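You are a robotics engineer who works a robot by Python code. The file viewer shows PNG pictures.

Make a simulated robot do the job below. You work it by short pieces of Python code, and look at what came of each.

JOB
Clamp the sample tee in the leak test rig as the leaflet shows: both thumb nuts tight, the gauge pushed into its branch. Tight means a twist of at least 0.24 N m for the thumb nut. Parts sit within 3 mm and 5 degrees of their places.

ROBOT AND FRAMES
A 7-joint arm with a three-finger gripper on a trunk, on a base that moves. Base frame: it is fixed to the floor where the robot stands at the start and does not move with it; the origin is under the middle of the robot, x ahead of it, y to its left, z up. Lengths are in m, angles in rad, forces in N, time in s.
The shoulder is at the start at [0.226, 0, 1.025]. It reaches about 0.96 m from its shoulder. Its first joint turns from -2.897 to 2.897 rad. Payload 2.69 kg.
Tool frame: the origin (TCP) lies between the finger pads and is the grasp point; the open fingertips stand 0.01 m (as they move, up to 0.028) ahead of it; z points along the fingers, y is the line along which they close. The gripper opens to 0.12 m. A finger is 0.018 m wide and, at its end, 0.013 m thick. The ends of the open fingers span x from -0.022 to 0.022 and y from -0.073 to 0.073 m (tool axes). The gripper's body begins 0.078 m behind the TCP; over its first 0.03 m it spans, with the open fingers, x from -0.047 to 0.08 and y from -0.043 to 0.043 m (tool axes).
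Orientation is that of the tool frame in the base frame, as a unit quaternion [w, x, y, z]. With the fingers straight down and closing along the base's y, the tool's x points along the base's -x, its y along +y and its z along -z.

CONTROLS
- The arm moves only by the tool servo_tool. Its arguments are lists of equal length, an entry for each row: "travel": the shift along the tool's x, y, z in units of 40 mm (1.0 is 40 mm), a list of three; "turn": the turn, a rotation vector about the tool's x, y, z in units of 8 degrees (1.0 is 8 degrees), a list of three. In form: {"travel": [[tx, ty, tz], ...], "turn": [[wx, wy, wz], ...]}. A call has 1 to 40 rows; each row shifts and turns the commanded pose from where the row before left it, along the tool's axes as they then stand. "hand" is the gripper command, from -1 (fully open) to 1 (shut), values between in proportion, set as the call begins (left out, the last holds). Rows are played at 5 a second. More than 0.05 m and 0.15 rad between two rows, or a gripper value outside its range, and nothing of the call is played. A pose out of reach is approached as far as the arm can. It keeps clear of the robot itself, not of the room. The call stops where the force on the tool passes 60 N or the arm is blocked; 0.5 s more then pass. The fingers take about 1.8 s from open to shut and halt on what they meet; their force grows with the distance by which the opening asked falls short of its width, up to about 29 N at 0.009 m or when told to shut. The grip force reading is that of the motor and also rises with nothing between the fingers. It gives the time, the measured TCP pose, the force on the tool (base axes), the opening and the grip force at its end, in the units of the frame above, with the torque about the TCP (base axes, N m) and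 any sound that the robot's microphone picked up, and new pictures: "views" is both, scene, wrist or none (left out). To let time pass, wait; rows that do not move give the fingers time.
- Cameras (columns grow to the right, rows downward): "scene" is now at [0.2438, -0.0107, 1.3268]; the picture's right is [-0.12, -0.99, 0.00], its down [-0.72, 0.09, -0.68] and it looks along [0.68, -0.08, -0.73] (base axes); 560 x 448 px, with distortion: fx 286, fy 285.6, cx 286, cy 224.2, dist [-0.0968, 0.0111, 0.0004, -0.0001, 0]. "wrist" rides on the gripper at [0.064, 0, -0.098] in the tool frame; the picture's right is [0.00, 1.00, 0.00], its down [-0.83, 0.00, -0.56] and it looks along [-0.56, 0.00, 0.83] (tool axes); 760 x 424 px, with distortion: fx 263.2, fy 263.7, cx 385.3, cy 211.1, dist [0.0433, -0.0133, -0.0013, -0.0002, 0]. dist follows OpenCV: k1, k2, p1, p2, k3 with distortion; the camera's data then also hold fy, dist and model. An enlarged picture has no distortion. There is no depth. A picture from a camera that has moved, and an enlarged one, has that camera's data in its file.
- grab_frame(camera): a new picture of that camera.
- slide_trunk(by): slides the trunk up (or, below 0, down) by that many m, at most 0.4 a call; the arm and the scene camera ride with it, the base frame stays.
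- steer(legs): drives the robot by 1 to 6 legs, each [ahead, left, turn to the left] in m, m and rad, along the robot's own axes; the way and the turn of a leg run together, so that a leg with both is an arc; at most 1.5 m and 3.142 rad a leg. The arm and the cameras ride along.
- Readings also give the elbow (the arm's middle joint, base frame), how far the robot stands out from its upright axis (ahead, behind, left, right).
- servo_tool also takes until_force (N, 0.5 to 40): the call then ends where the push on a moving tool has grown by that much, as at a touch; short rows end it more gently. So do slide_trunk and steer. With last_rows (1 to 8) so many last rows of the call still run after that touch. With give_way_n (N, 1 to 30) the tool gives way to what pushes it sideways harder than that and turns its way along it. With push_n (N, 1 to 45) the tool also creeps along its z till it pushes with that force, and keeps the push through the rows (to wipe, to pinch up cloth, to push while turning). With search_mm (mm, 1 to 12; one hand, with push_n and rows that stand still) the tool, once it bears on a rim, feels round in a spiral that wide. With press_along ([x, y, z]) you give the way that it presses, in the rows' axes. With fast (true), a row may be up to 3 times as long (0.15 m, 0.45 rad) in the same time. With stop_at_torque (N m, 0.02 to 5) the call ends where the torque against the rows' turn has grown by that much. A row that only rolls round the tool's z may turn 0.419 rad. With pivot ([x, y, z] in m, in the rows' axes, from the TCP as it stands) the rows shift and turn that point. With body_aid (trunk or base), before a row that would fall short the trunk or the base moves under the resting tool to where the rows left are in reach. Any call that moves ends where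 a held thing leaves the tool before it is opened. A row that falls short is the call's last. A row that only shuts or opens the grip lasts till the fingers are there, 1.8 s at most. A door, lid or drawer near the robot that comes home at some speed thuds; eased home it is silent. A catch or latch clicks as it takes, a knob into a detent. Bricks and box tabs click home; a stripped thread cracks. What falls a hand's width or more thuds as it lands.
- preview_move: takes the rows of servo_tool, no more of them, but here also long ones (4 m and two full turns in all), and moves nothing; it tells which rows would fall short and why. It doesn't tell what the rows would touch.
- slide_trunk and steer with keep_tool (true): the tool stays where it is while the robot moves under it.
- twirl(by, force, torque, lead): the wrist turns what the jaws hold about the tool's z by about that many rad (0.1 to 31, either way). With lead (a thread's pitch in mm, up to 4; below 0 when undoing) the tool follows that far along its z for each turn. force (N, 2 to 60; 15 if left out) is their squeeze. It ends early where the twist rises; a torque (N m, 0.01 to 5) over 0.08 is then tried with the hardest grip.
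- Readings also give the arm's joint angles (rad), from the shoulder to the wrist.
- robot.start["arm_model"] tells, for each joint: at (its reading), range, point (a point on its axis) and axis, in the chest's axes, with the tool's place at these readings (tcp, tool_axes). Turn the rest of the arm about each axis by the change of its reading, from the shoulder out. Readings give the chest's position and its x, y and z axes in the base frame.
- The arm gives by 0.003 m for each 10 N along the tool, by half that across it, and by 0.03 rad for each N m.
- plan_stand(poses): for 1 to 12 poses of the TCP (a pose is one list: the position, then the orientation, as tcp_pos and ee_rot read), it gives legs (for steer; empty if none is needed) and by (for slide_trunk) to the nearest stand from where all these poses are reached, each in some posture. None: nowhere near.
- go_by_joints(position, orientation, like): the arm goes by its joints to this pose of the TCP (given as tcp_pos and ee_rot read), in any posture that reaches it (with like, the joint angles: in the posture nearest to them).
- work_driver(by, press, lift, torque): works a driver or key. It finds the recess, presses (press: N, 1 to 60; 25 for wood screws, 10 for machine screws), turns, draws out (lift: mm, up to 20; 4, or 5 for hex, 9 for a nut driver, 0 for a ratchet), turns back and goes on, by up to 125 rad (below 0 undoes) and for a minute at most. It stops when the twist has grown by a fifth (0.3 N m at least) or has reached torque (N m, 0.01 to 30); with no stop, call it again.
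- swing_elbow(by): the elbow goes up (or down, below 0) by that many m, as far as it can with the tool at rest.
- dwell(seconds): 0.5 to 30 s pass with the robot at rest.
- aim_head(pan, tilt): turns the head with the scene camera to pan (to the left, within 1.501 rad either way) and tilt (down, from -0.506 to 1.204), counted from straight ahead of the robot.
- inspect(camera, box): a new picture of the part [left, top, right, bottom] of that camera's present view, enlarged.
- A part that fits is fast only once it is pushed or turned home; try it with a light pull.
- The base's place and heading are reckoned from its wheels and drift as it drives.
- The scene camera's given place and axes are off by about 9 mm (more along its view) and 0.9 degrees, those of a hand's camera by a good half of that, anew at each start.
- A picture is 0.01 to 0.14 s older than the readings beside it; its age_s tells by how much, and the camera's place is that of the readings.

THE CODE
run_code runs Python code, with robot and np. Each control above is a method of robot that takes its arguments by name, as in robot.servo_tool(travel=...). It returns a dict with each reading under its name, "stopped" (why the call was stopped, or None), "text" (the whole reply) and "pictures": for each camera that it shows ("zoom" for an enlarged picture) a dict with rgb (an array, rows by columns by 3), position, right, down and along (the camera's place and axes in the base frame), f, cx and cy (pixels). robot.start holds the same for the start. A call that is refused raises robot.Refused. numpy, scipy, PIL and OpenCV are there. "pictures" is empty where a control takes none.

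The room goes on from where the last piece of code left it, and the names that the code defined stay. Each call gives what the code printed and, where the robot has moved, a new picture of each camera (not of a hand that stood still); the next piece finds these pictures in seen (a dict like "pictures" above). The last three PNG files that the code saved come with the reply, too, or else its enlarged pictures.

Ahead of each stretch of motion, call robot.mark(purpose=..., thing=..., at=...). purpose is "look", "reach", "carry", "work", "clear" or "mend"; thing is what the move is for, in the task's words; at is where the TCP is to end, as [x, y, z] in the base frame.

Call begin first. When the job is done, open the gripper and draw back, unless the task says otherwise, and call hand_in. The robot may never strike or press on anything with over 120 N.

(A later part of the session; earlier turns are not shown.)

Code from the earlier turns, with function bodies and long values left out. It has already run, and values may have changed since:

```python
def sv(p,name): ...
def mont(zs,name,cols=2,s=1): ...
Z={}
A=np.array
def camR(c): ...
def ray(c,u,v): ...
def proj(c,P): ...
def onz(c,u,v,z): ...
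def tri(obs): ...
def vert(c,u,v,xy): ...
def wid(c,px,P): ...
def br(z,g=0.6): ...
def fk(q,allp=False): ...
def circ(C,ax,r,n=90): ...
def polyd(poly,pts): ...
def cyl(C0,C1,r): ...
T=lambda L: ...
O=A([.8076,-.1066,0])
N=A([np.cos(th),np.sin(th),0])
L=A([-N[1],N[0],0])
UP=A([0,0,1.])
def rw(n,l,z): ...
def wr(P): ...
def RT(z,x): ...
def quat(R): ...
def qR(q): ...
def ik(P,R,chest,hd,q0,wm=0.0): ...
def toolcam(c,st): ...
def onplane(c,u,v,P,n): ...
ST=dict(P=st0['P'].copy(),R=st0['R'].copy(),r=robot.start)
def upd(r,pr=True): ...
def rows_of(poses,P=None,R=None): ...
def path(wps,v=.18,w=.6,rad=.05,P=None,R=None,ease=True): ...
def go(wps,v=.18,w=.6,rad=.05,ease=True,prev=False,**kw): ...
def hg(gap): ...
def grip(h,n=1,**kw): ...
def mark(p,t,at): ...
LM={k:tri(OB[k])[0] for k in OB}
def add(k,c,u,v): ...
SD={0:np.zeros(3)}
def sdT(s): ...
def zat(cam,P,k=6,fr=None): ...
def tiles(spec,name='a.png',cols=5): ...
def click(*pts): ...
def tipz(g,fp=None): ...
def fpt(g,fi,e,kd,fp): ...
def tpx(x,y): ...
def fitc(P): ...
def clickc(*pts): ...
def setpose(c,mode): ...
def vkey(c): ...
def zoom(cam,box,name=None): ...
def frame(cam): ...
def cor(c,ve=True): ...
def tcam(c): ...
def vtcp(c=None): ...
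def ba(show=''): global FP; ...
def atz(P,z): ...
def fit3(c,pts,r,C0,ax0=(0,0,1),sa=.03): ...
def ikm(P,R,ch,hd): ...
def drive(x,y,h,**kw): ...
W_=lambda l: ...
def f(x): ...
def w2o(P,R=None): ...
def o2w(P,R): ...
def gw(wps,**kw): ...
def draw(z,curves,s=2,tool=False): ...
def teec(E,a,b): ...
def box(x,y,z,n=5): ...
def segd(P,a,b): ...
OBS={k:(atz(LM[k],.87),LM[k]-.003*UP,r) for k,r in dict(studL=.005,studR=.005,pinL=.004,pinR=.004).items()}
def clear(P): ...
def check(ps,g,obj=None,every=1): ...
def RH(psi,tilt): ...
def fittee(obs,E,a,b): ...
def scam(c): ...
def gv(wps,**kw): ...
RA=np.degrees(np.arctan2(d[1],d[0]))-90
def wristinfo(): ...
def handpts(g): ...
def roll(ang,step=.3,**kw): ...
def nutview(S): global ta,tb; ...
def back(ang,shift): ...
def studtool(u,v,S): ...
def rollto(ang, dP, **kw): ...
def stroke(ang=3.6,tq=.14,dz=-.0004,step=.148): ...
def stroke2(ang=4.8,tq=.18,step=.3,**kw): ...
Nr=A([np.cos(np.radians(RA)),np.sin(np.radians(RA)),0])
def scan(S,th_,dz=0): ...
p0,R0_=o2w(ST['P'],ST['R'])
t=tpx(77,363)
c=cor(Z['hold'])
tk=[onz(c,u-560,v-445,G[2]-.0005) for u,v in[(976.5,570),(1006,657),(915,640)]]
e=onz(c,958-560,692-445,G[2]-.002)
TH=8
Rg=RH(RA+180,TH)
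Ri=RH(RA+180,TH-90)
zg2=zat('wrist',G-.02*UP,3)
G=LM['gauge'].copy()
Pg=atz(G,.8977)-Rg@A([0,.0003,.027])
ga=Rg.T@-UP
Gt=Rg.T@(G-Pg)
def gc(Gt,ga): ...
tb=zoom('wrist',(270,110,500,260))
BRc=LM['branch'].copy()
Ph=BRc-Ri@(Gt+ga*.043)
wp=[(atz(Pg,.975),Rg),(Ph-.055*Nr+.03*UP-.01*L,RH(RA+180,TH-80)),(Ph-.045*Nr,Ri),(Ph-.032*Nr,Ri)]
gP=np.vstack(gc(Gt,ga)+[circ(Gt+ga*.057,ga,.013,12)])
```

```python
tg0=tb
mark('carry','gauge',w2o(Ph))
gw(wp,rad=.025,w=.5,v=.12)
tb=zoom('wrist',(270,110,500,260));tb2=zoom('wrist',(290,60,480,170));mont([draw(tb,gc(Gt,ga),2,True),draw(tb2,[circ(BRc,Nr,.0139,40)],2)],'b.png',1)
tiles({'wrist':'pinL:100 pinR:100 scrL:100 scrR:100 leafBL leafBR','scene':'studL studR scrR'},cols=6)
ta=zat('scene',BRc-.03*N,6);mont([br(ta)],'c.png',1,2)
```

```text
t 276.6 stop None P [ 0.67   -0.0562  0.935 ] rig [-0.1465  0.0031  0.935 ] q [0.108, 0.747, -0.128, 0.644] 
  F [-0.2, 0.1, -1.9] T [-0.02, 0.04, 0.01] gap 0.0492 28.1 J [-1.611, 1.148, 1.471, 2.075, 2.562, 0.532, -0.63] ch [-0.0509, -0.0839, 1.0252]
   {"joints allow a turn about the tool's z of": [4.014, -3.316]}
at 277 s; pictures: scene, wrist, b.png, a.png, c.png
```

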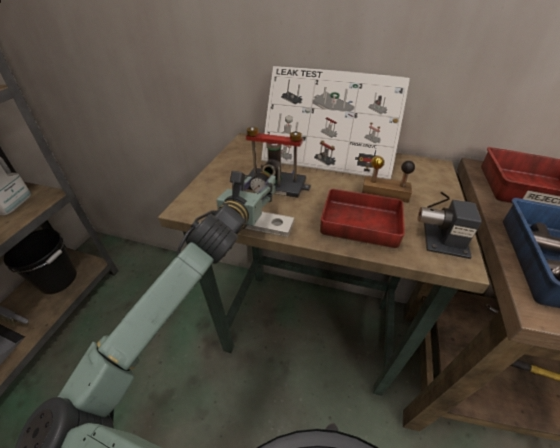

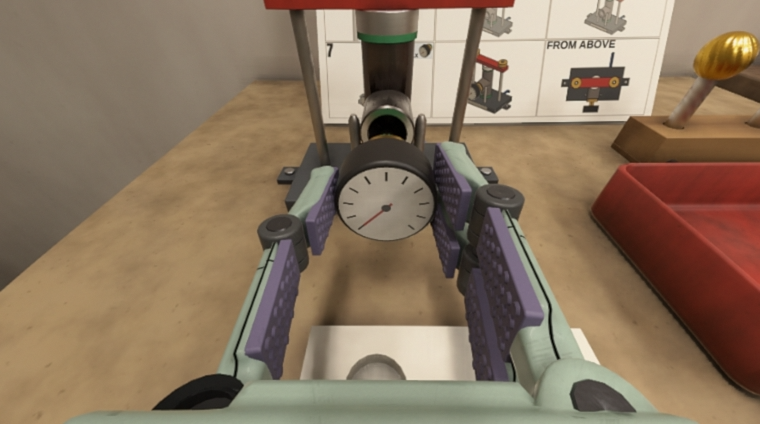

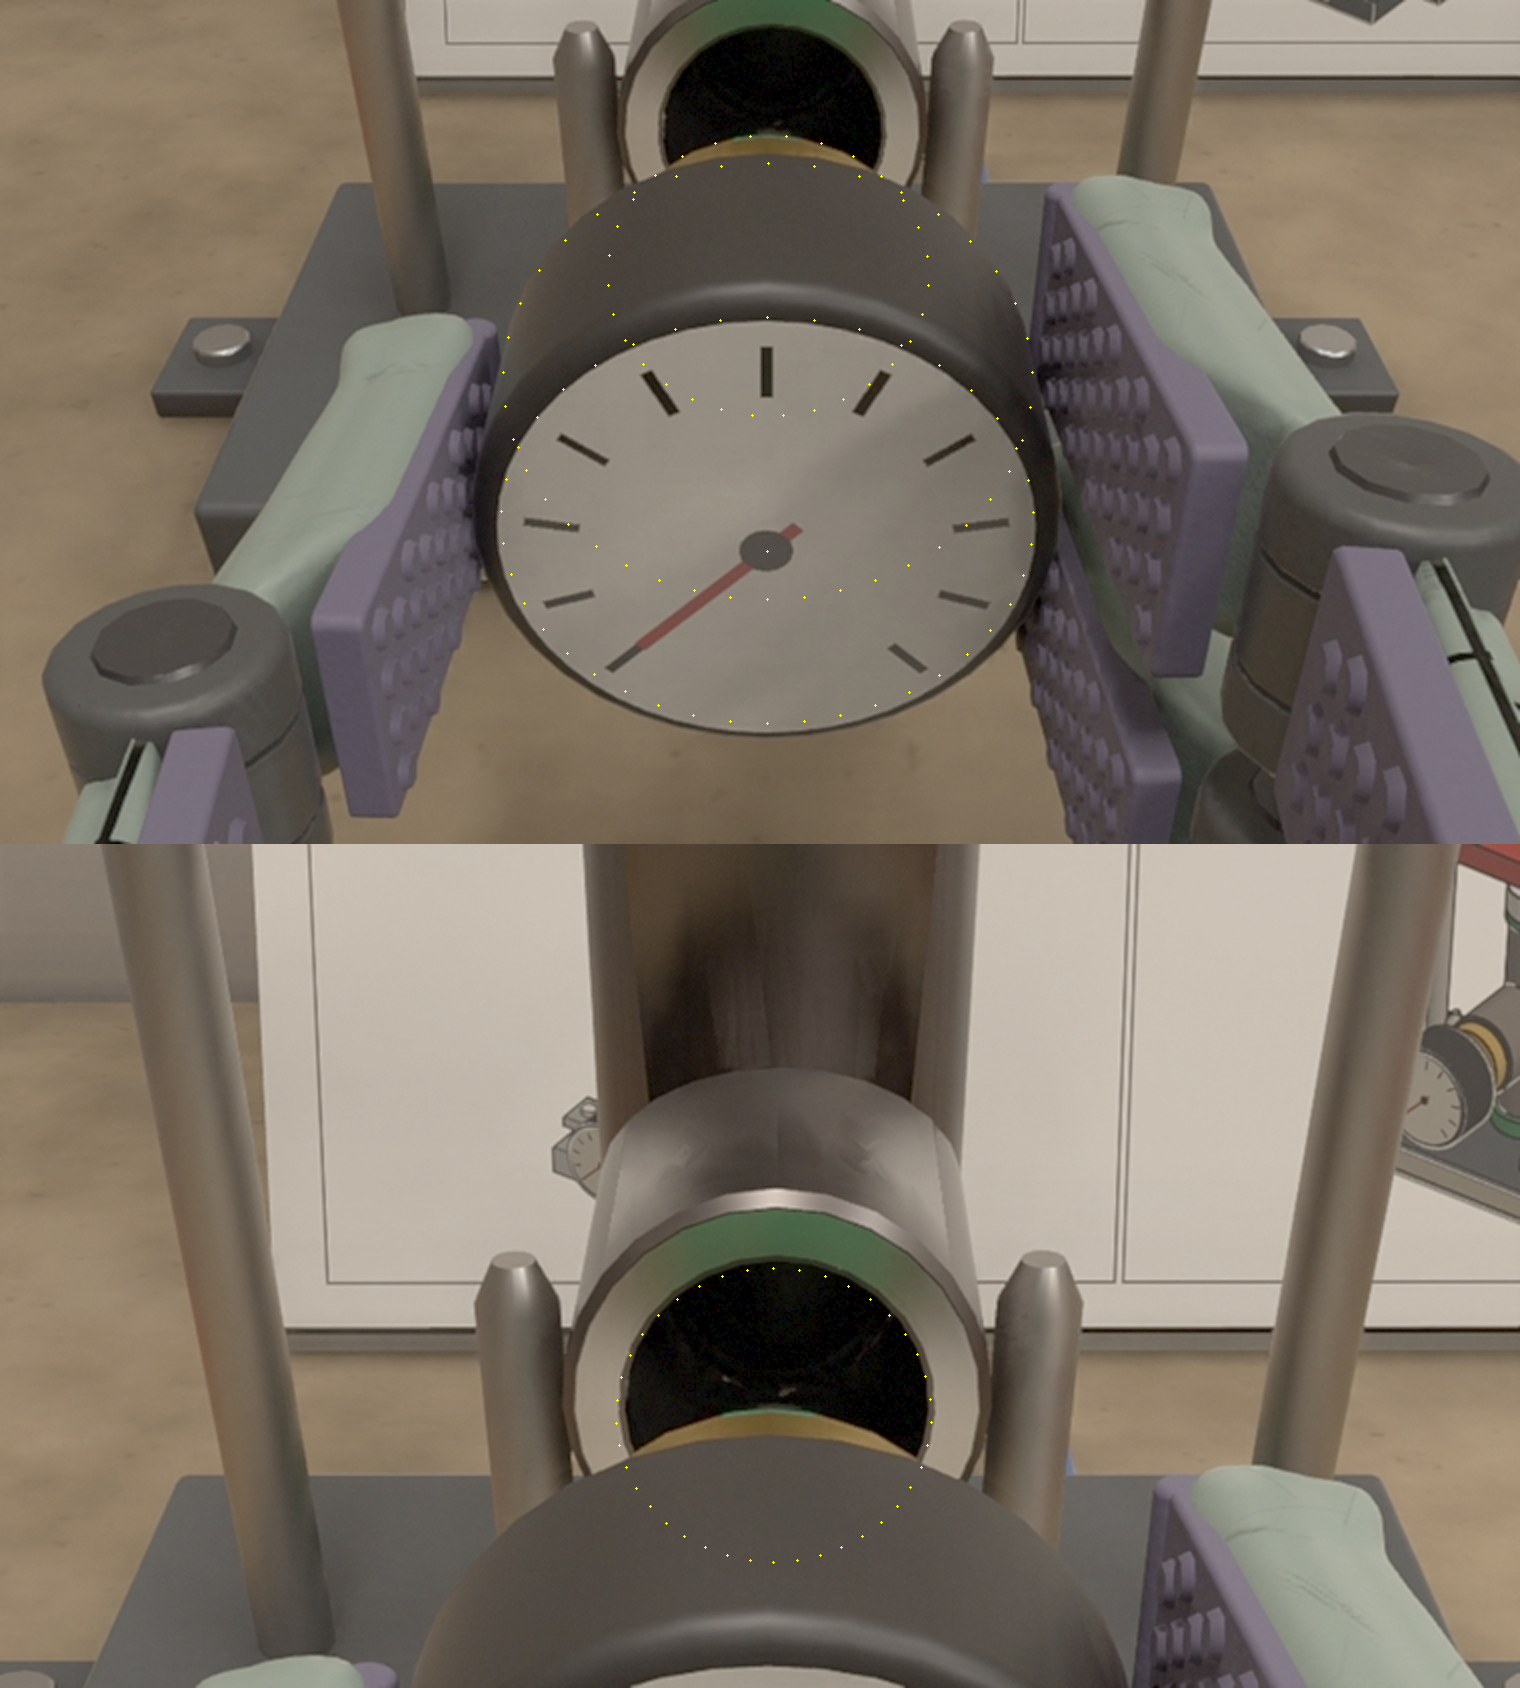

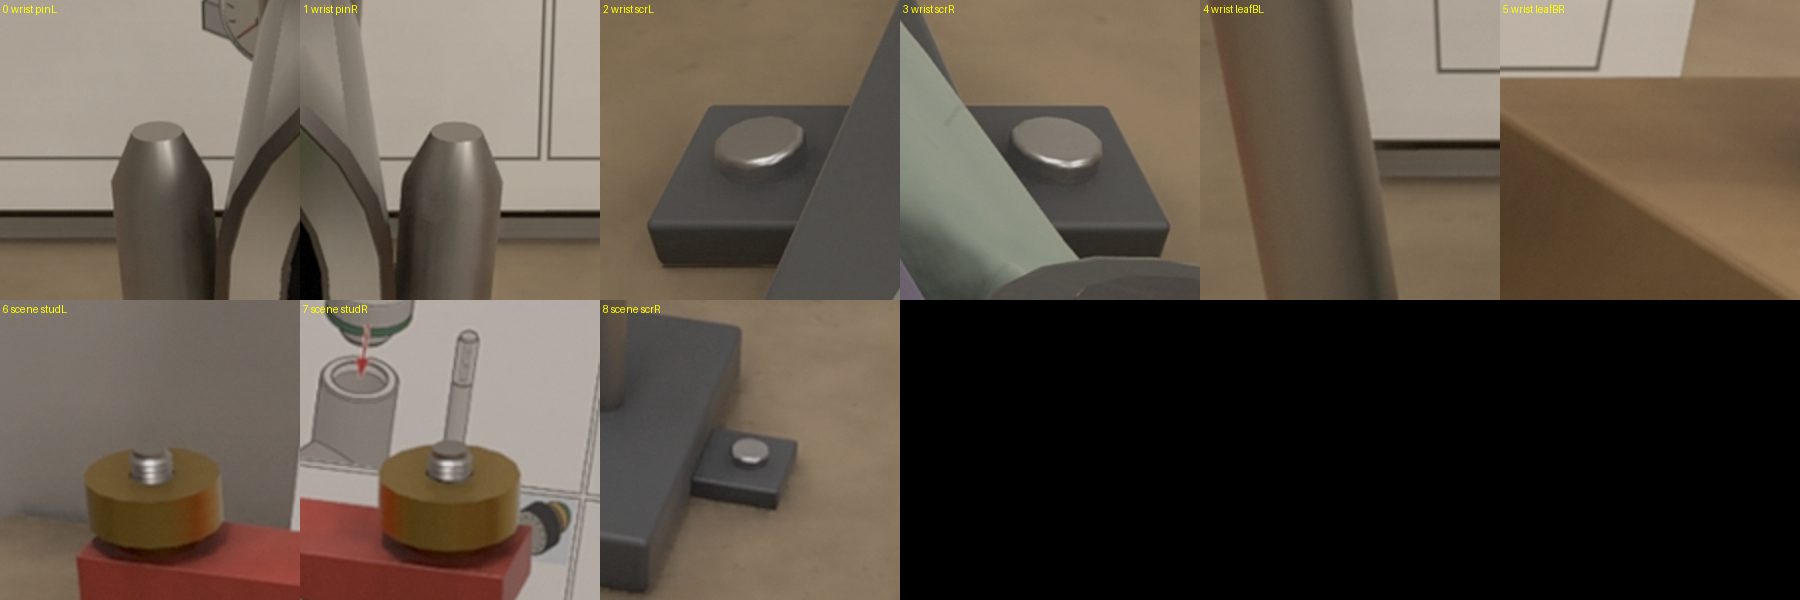

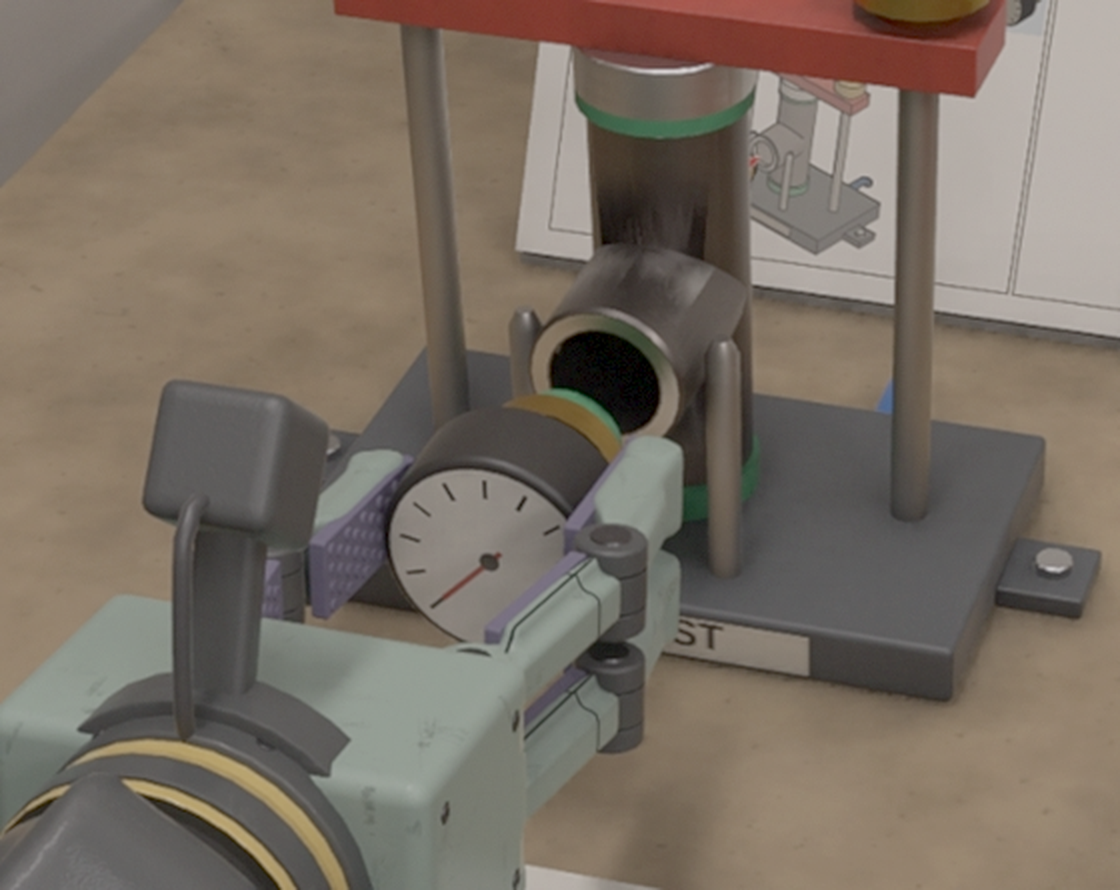

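```python
click((157,131),(456,131),(759,138),(1057,138),(150,449),(450,448),(750,449));ba('branch pinL pinR')
C,ax,fu=fit3(cor(tb2),(A([(619,1405),(935,1405),(777,1256),(665,1303),(888,1303)])-[0,844])/2,.0139,LM['branch'],Nr,.005);print(wr(C),fu,wr(onplane(cor(tb2),*proj(cor(tb2),C)[0],LM['branch'],Nr)))
p,R=vtcp();print('stem',wr(p+R@(Gt+ga*.055)),'axis',(R@ga)@np.c_[N,L,UP])
BRc=(LM['branch']+onplane(cor(tb2),*proj(cor(tb2),C)[0],LM['branch'],Nr))/2;Ph=BRc-Ri@(Gt+ga*.043)
mark('work','gauge',w2o(Ph))
if np.linalg.norm(np.cross(p-Ph,Nr))<.003:
    gv([(Ph-.024*Nr,Ri),(Ph+.002*Nr,Ri)],v=.012,rad=.002,until_force=7,ease=False)
print('to go',(Ph-o2w(ST['P'],ST['R'])[0])@np.c_[N,L,UP])
def gview():
    global ta,tb
    tb=zoom('wrist',(270,80,500,260));ta=zat('scene',BRc-.03*N,6);mont([br(ta),draw(tb,gc(Gt,ga),1,True)],'b.png',2,1.3)
gview()
```

```text
cost 55.5 cal [[0.5, -1.4, -1.7, 1.4, -4.6, -1.7], [-3.8, 3.3, 2.5, -1.9, -1.4, -0.8]] 
sd [[-0.1, -2.0, 0.5], [-0.4, 0.9, 1.9], [-6.5, 3.2, 3.6]] ve max [0.5 1.2 0.9 1.5 0.7 1.4]
pinL [-0.0595  0.0259  0.9391] [0.3 0.3 0.5] [0.3 0.2 0.  0.1 0.2 0.  0.  0.1 0.1 0.4 0.1]
pinR [-0.0596 -0.0221  0.9392] [0.3 0.3 0.4] [0.2 0.2 0.1 0.  0.  0.  0.  0.1 0.1 0.3 0.1]
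branch [-0.0726  0.0019  0.9313] [0.5 0.5 0.6] [0.1 0.1 0.1 0.3]
[-0.0734  0.0021  0.9311] [ 0.1  0.3  1.1 -0.6 -1.  -0.1  0. ] [-0.0726  0.0021  0.9307]
stem [-0.0932  0.0026  0.93  ] axis [ 1.     -0.0009 -0.0099]
t 280.1 stop None P [ 0.7011 -0.0674  0.9354] rig [-0.1135  0.0026  0.9354] q [0.112, 0.743, -0.126, 0.648] 
  F [-1.6, 1.5, 0.3] T [-0.1, -0.05, -0.19] gap 0.0492 28.0 J [-1.515, 1.145, 1.445, 1.979, 2.581, 0.508, -0.639] ch [-0.051, -0.0841, 1.0264]
   {"joints allow a turn about the tool's z of": [4.014, -3.316], 'heard': 'snap'}
to go [-0.0019 -0.0007 -0.0007]
at 280 s; pictures: scene, wrist, b.png
```

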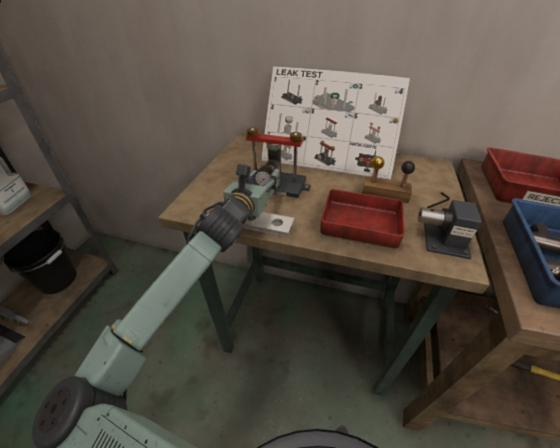

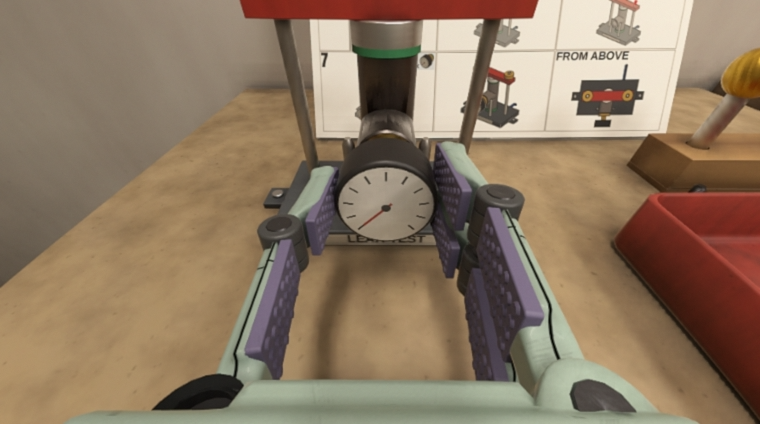

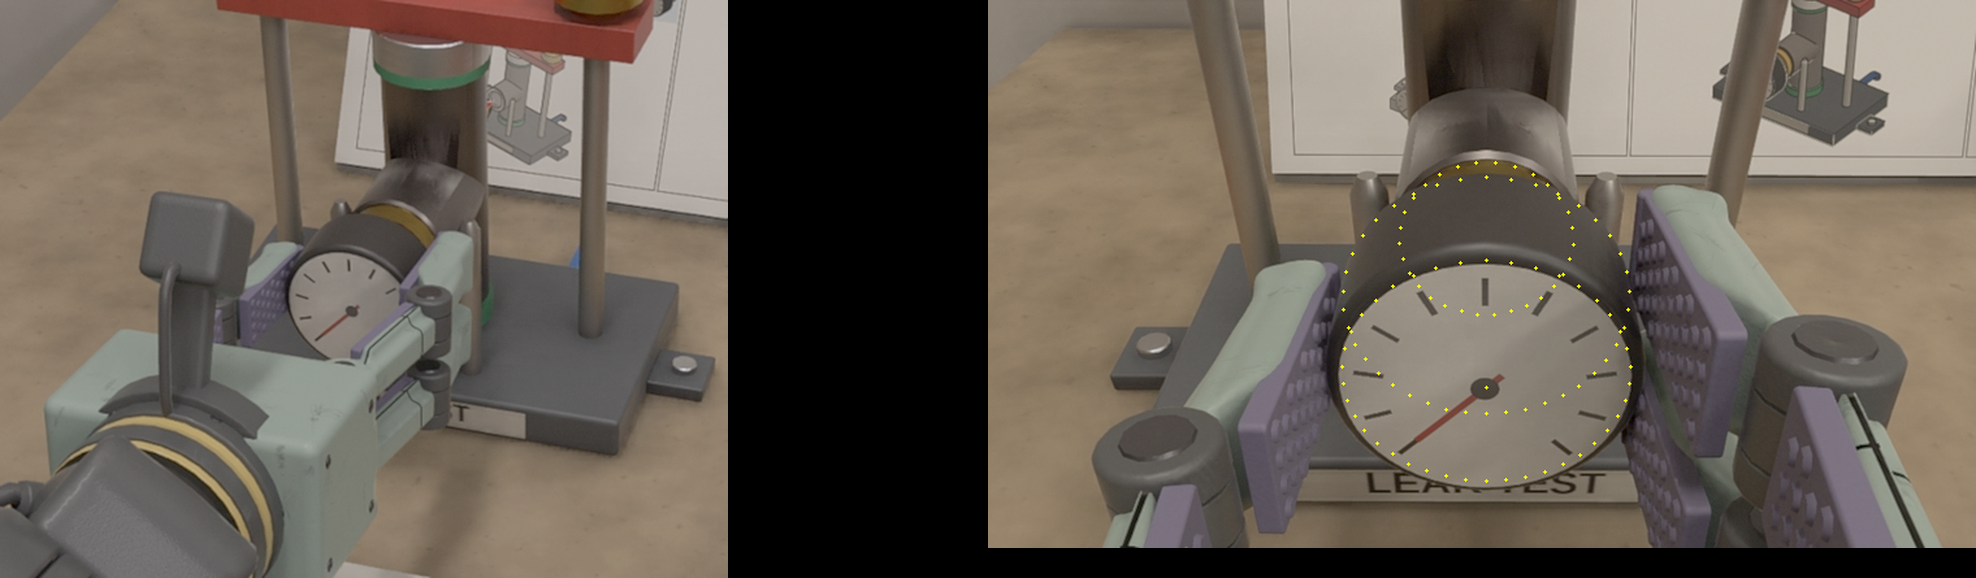

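```python
Pin=ST['P'].copy();Rin=ST['R'].copy();No=w2o(O+Nr)-w2o(O)
r=upd(robot.servo_tool(**rows_of([(Pin+No*d,Rin) for d in(.001,.002,.003,.003,.003)]),until_force=14))
print((ST['P']-Pin)@No);gview()
```

```text
t 281.2 stop None P [ 0.7011 -0.0675  0.9354] rig [-0.1134  0.0025  0.9354] q [0.111, 0.744, -0.125, 0.647] 
  F [-8.1, 4.0, -1.8] T [-0.01, -0.02, -0.1] gap 0.0492 28.0 J [-1.513, 1.143, 1.443, 1.977, 2.583, 0.511, -0.639] ch [-0.0515, -0.0841, 1.0264]
   {'mean force': [-8.48, 3.26, -1.58], "joints allow a turn about the tool's z of": [4.014, -3.316]}
3.285018427916752e-05
at 281 s; pictures: scene, wrist, b.png
```

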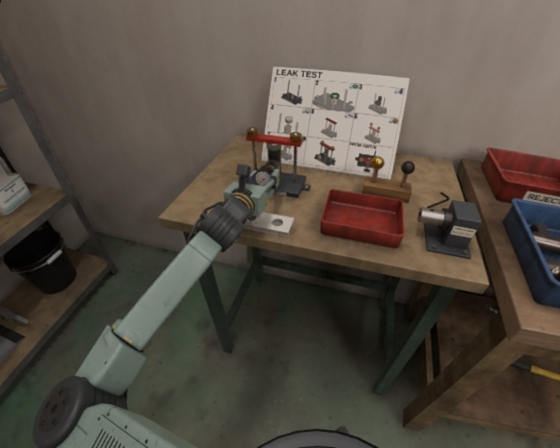

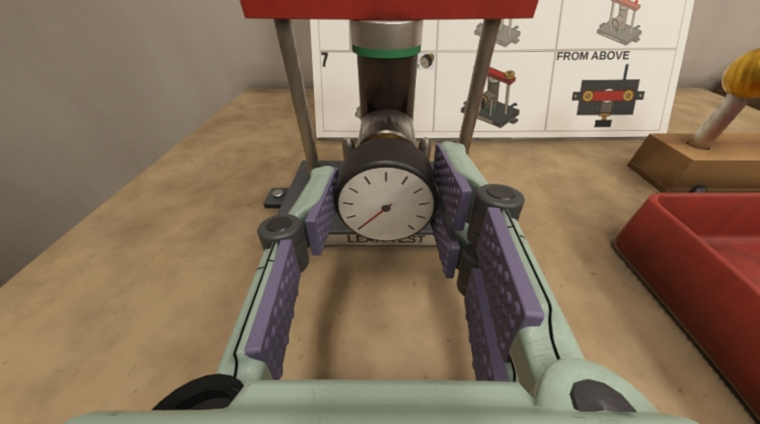

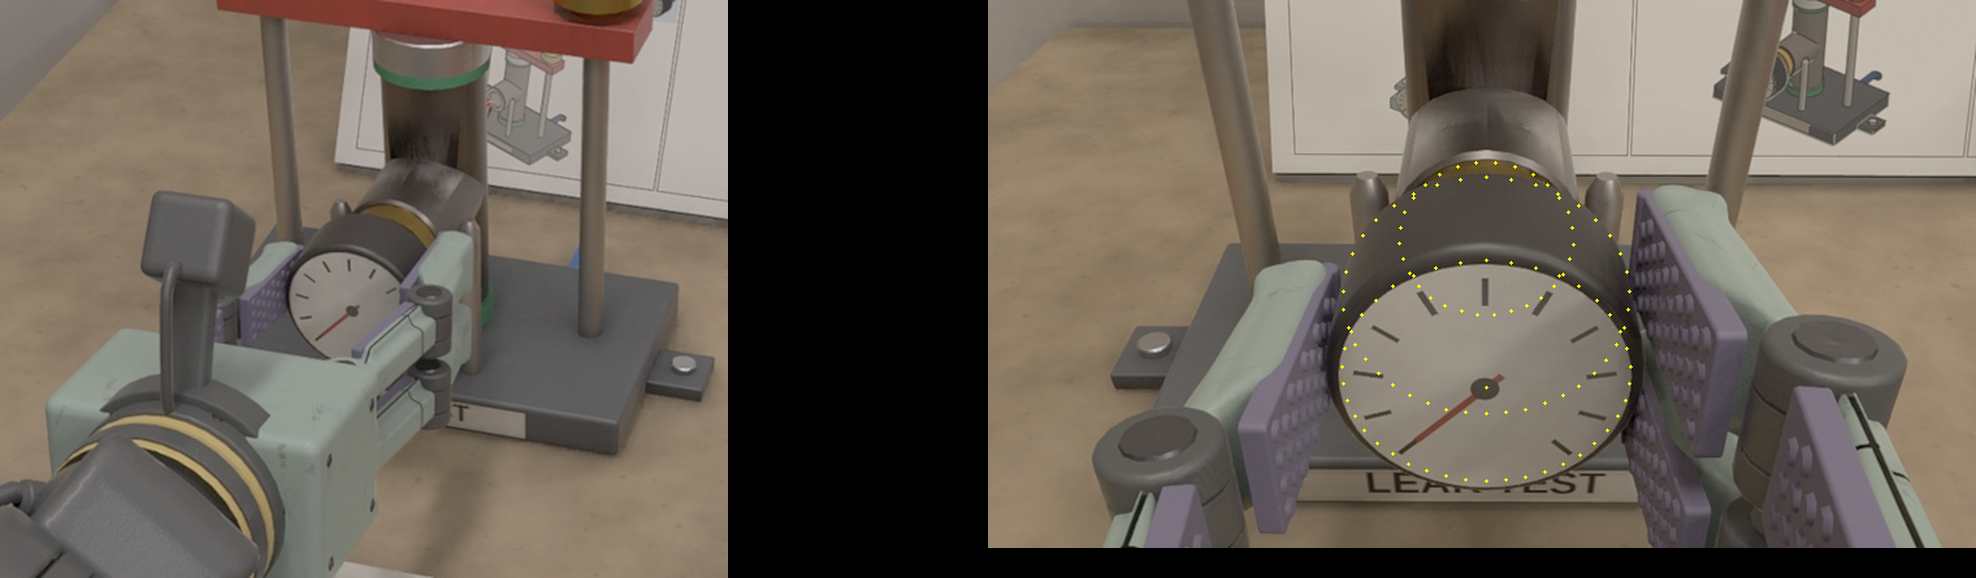

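```python
P1=ST['P'].copy();R1=ST['R'].copy()
r=upd(robot.servo_tool(**rows_of([(P1-No*d,R1) for d in(.002,.0035,.0046,.0046,.0046)])))
print((ST['P']-Pin)@No,A(r['mean force'])@No);gview()
```

```text
t 282.3 stop None P [ 0.701  -0.0676  0.9354] rig [-0.1135  0.0024  0.9354] q [0.111, 0.744, -0.125, 0.647] 
  F [3.1, -0.2, 1.4] T [0.0, -0.07, -0.08] gap 0.0492 28.0 J [-1.513, 1.141, 1.442, 1.979, 2.583, 0.513, -0.637] ch [-0.0509, -0.0843, 1.0264]
   {'mean force': [3.13, 0.43, 0.78], "joints allow a turn about the tool's z of": [4.014, -3.316]}
-2.8749964383501074e-05 2.8150396286792367
at 282 s; pictures: scene, wrist, b.png
```

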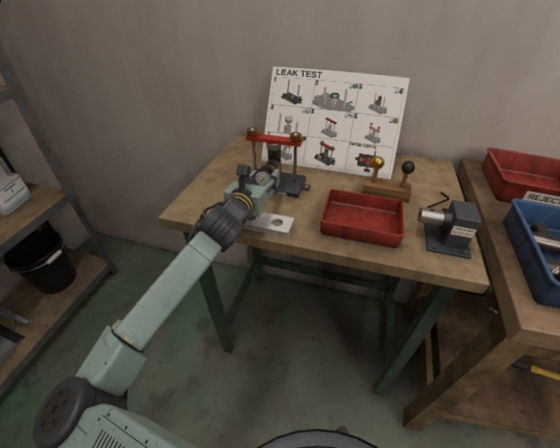

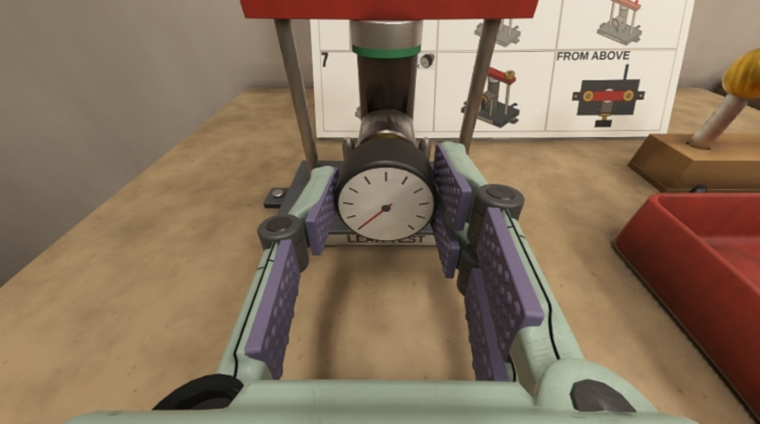

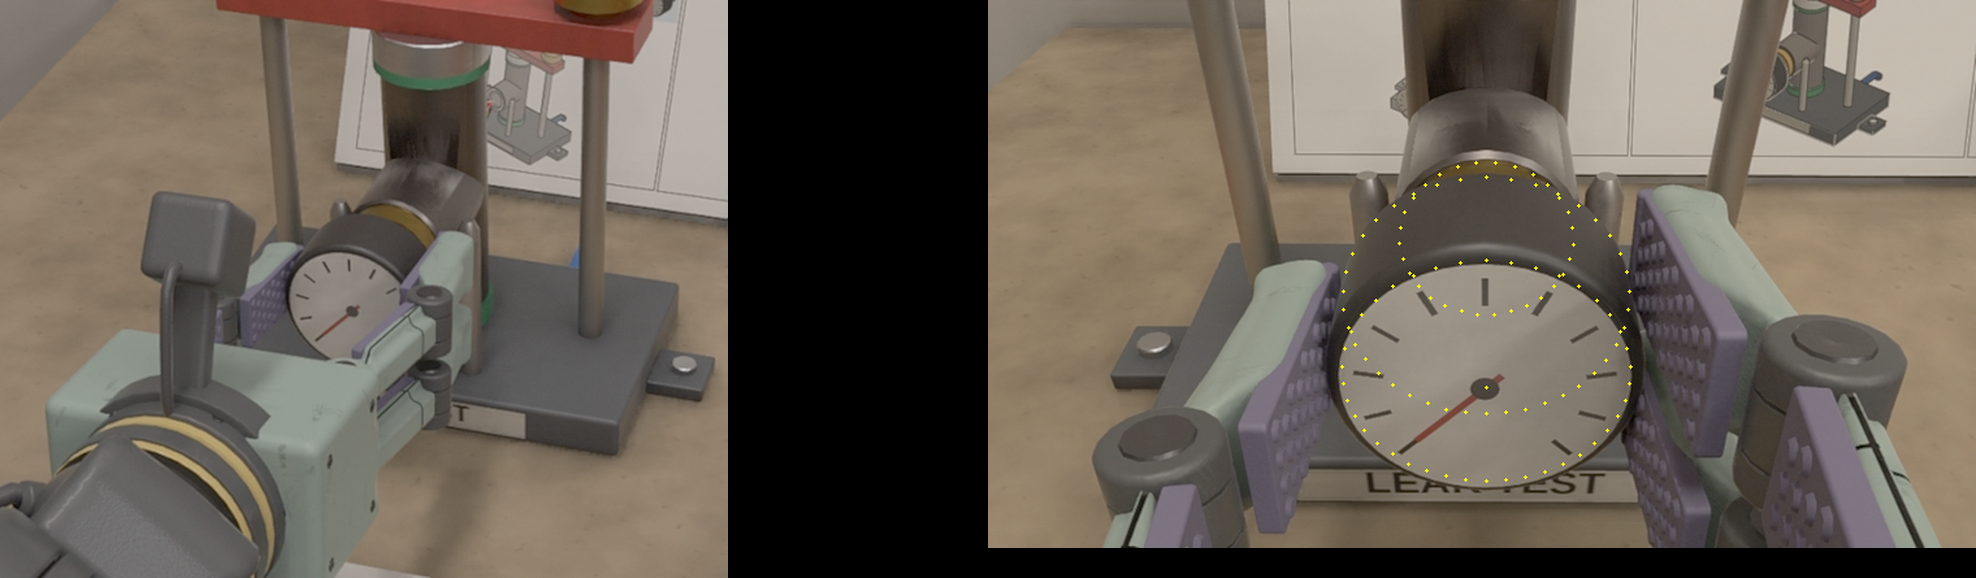

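```python
Pe=ST['P']-.11*No+.05*UP+.02*L
mark('clear','gauge',Pe)
grip(hg(.07))
go([(ST['P']-.045*No+.006*UP,ST['R']),(Pe,ST['R'])],v=.12,rad=.02,hand=-1)
SP=LM['spig'].copy();Gf=BRc-.043*Nr
cu=[circ(Gf+.001*Nr,Nr,.0225,30),A([Gf]),circ(atz(SP,.8755),UP,.0208,30),circ(atz(SP,.9785),UP,.0205,30)]
ta=zat('scene',atz(SP,.95)-.03*N,4.6);tb=zat('wrist',atz(SP,.95)-.03*N,2.2);mont([br(ta),draw(tb,cu,1)],'b.png',1,2)
```

```text
t 283.2 stop None P [ 0.701  -0.0678  0.9337] rig [-0.1134  0.0022  0.9337] q [0.11, 0.743, -0.125, 0.648] 
  F [-0.3, 0.5, 0.0] T [0.01, -0.03, -0.02] gap 0.0708 0.1 J [-1.515, 1.133, 1.44, 1.984, 2.592, 0.522, -0.639] ch [-0.0511, -0.0843, 1.0264]
   {'mean force': [0.71, 0.09, 0.49], "joints allow a turn about the tool's z of": [4.014, -3.316]}
t 285.0 stop None P [ 0.6011 -0.0147  0.9864] rig [-0.2251  0.0201  0.9864] q [0.109, 0.743, -0.124, 0.649] 
  F [-0.2, 1.1, -0.1] T [0.0, 0.02, 0.01] gap 0.1198 0.0 J [-1.838, 1.283, 1.457, 2.244, 2.379, 0.496, -0.628] ch [-0.0505, -0.0836, 1.0268]
   {"joints allow a turn about the tool's z of": [4.189, -3.142]}
at 285 s; pictures: scene, wrist, b.png
```

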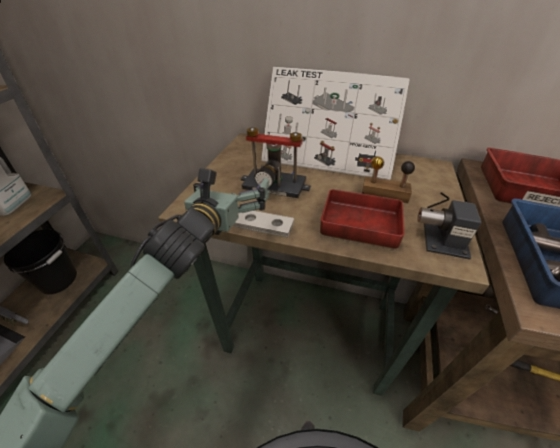

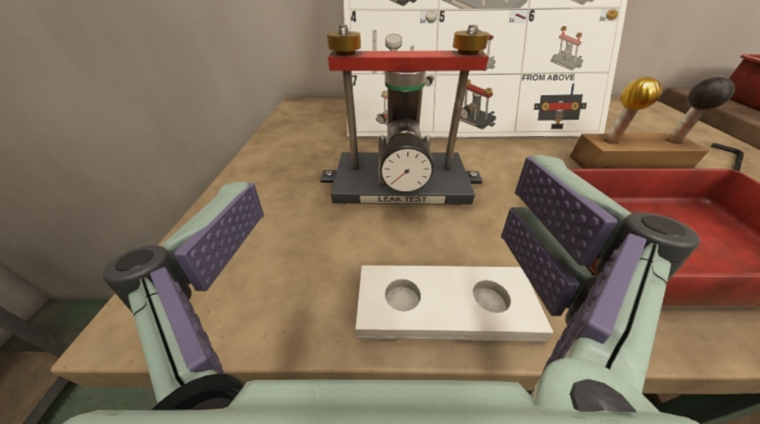

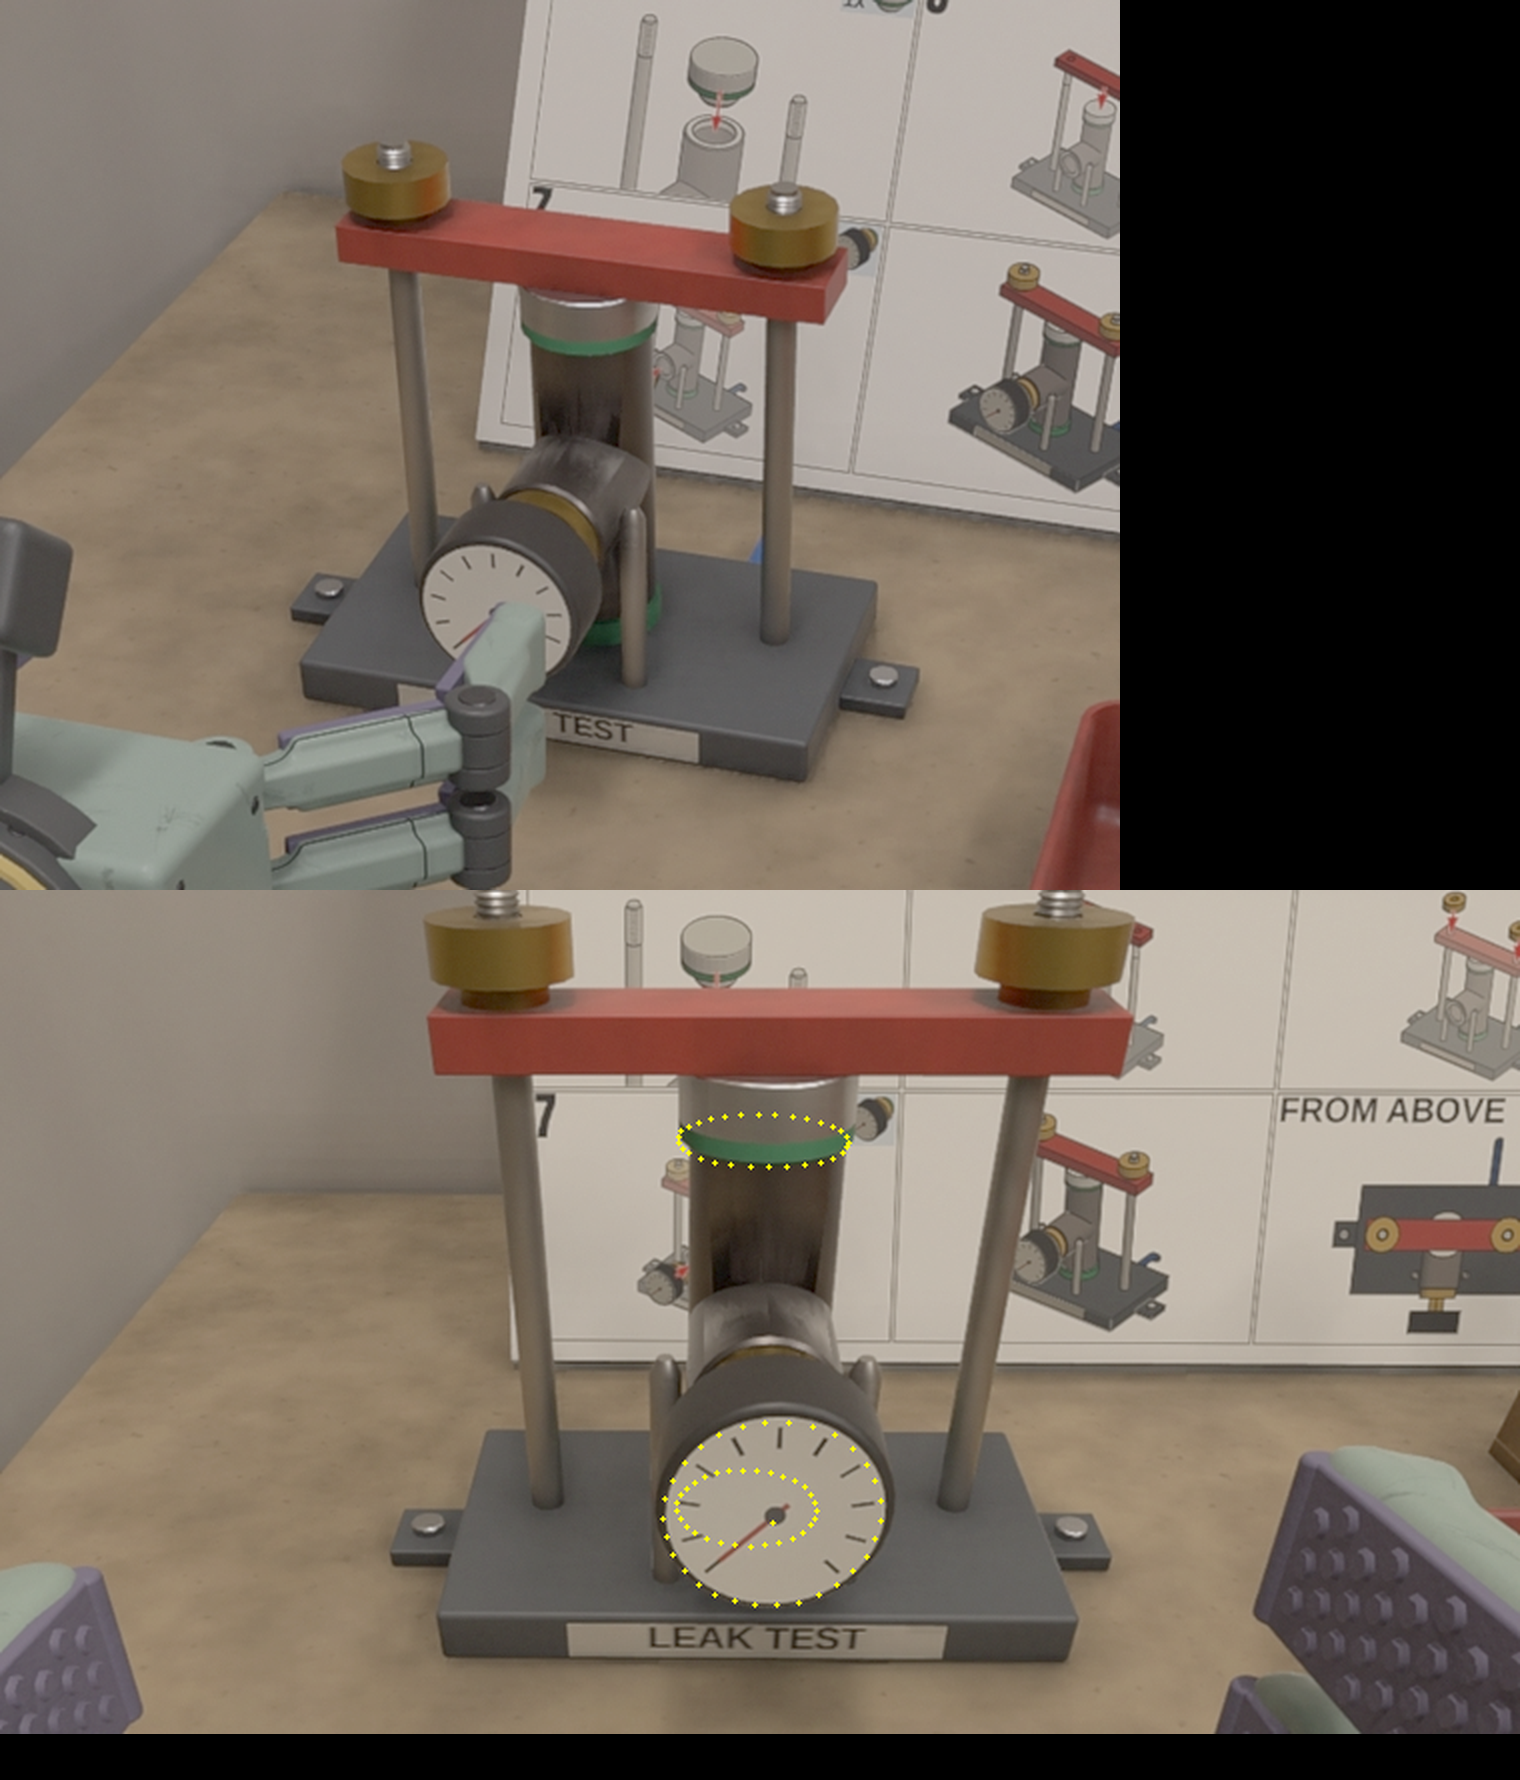

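Request:
hand_in()

```text
Handed in.
```

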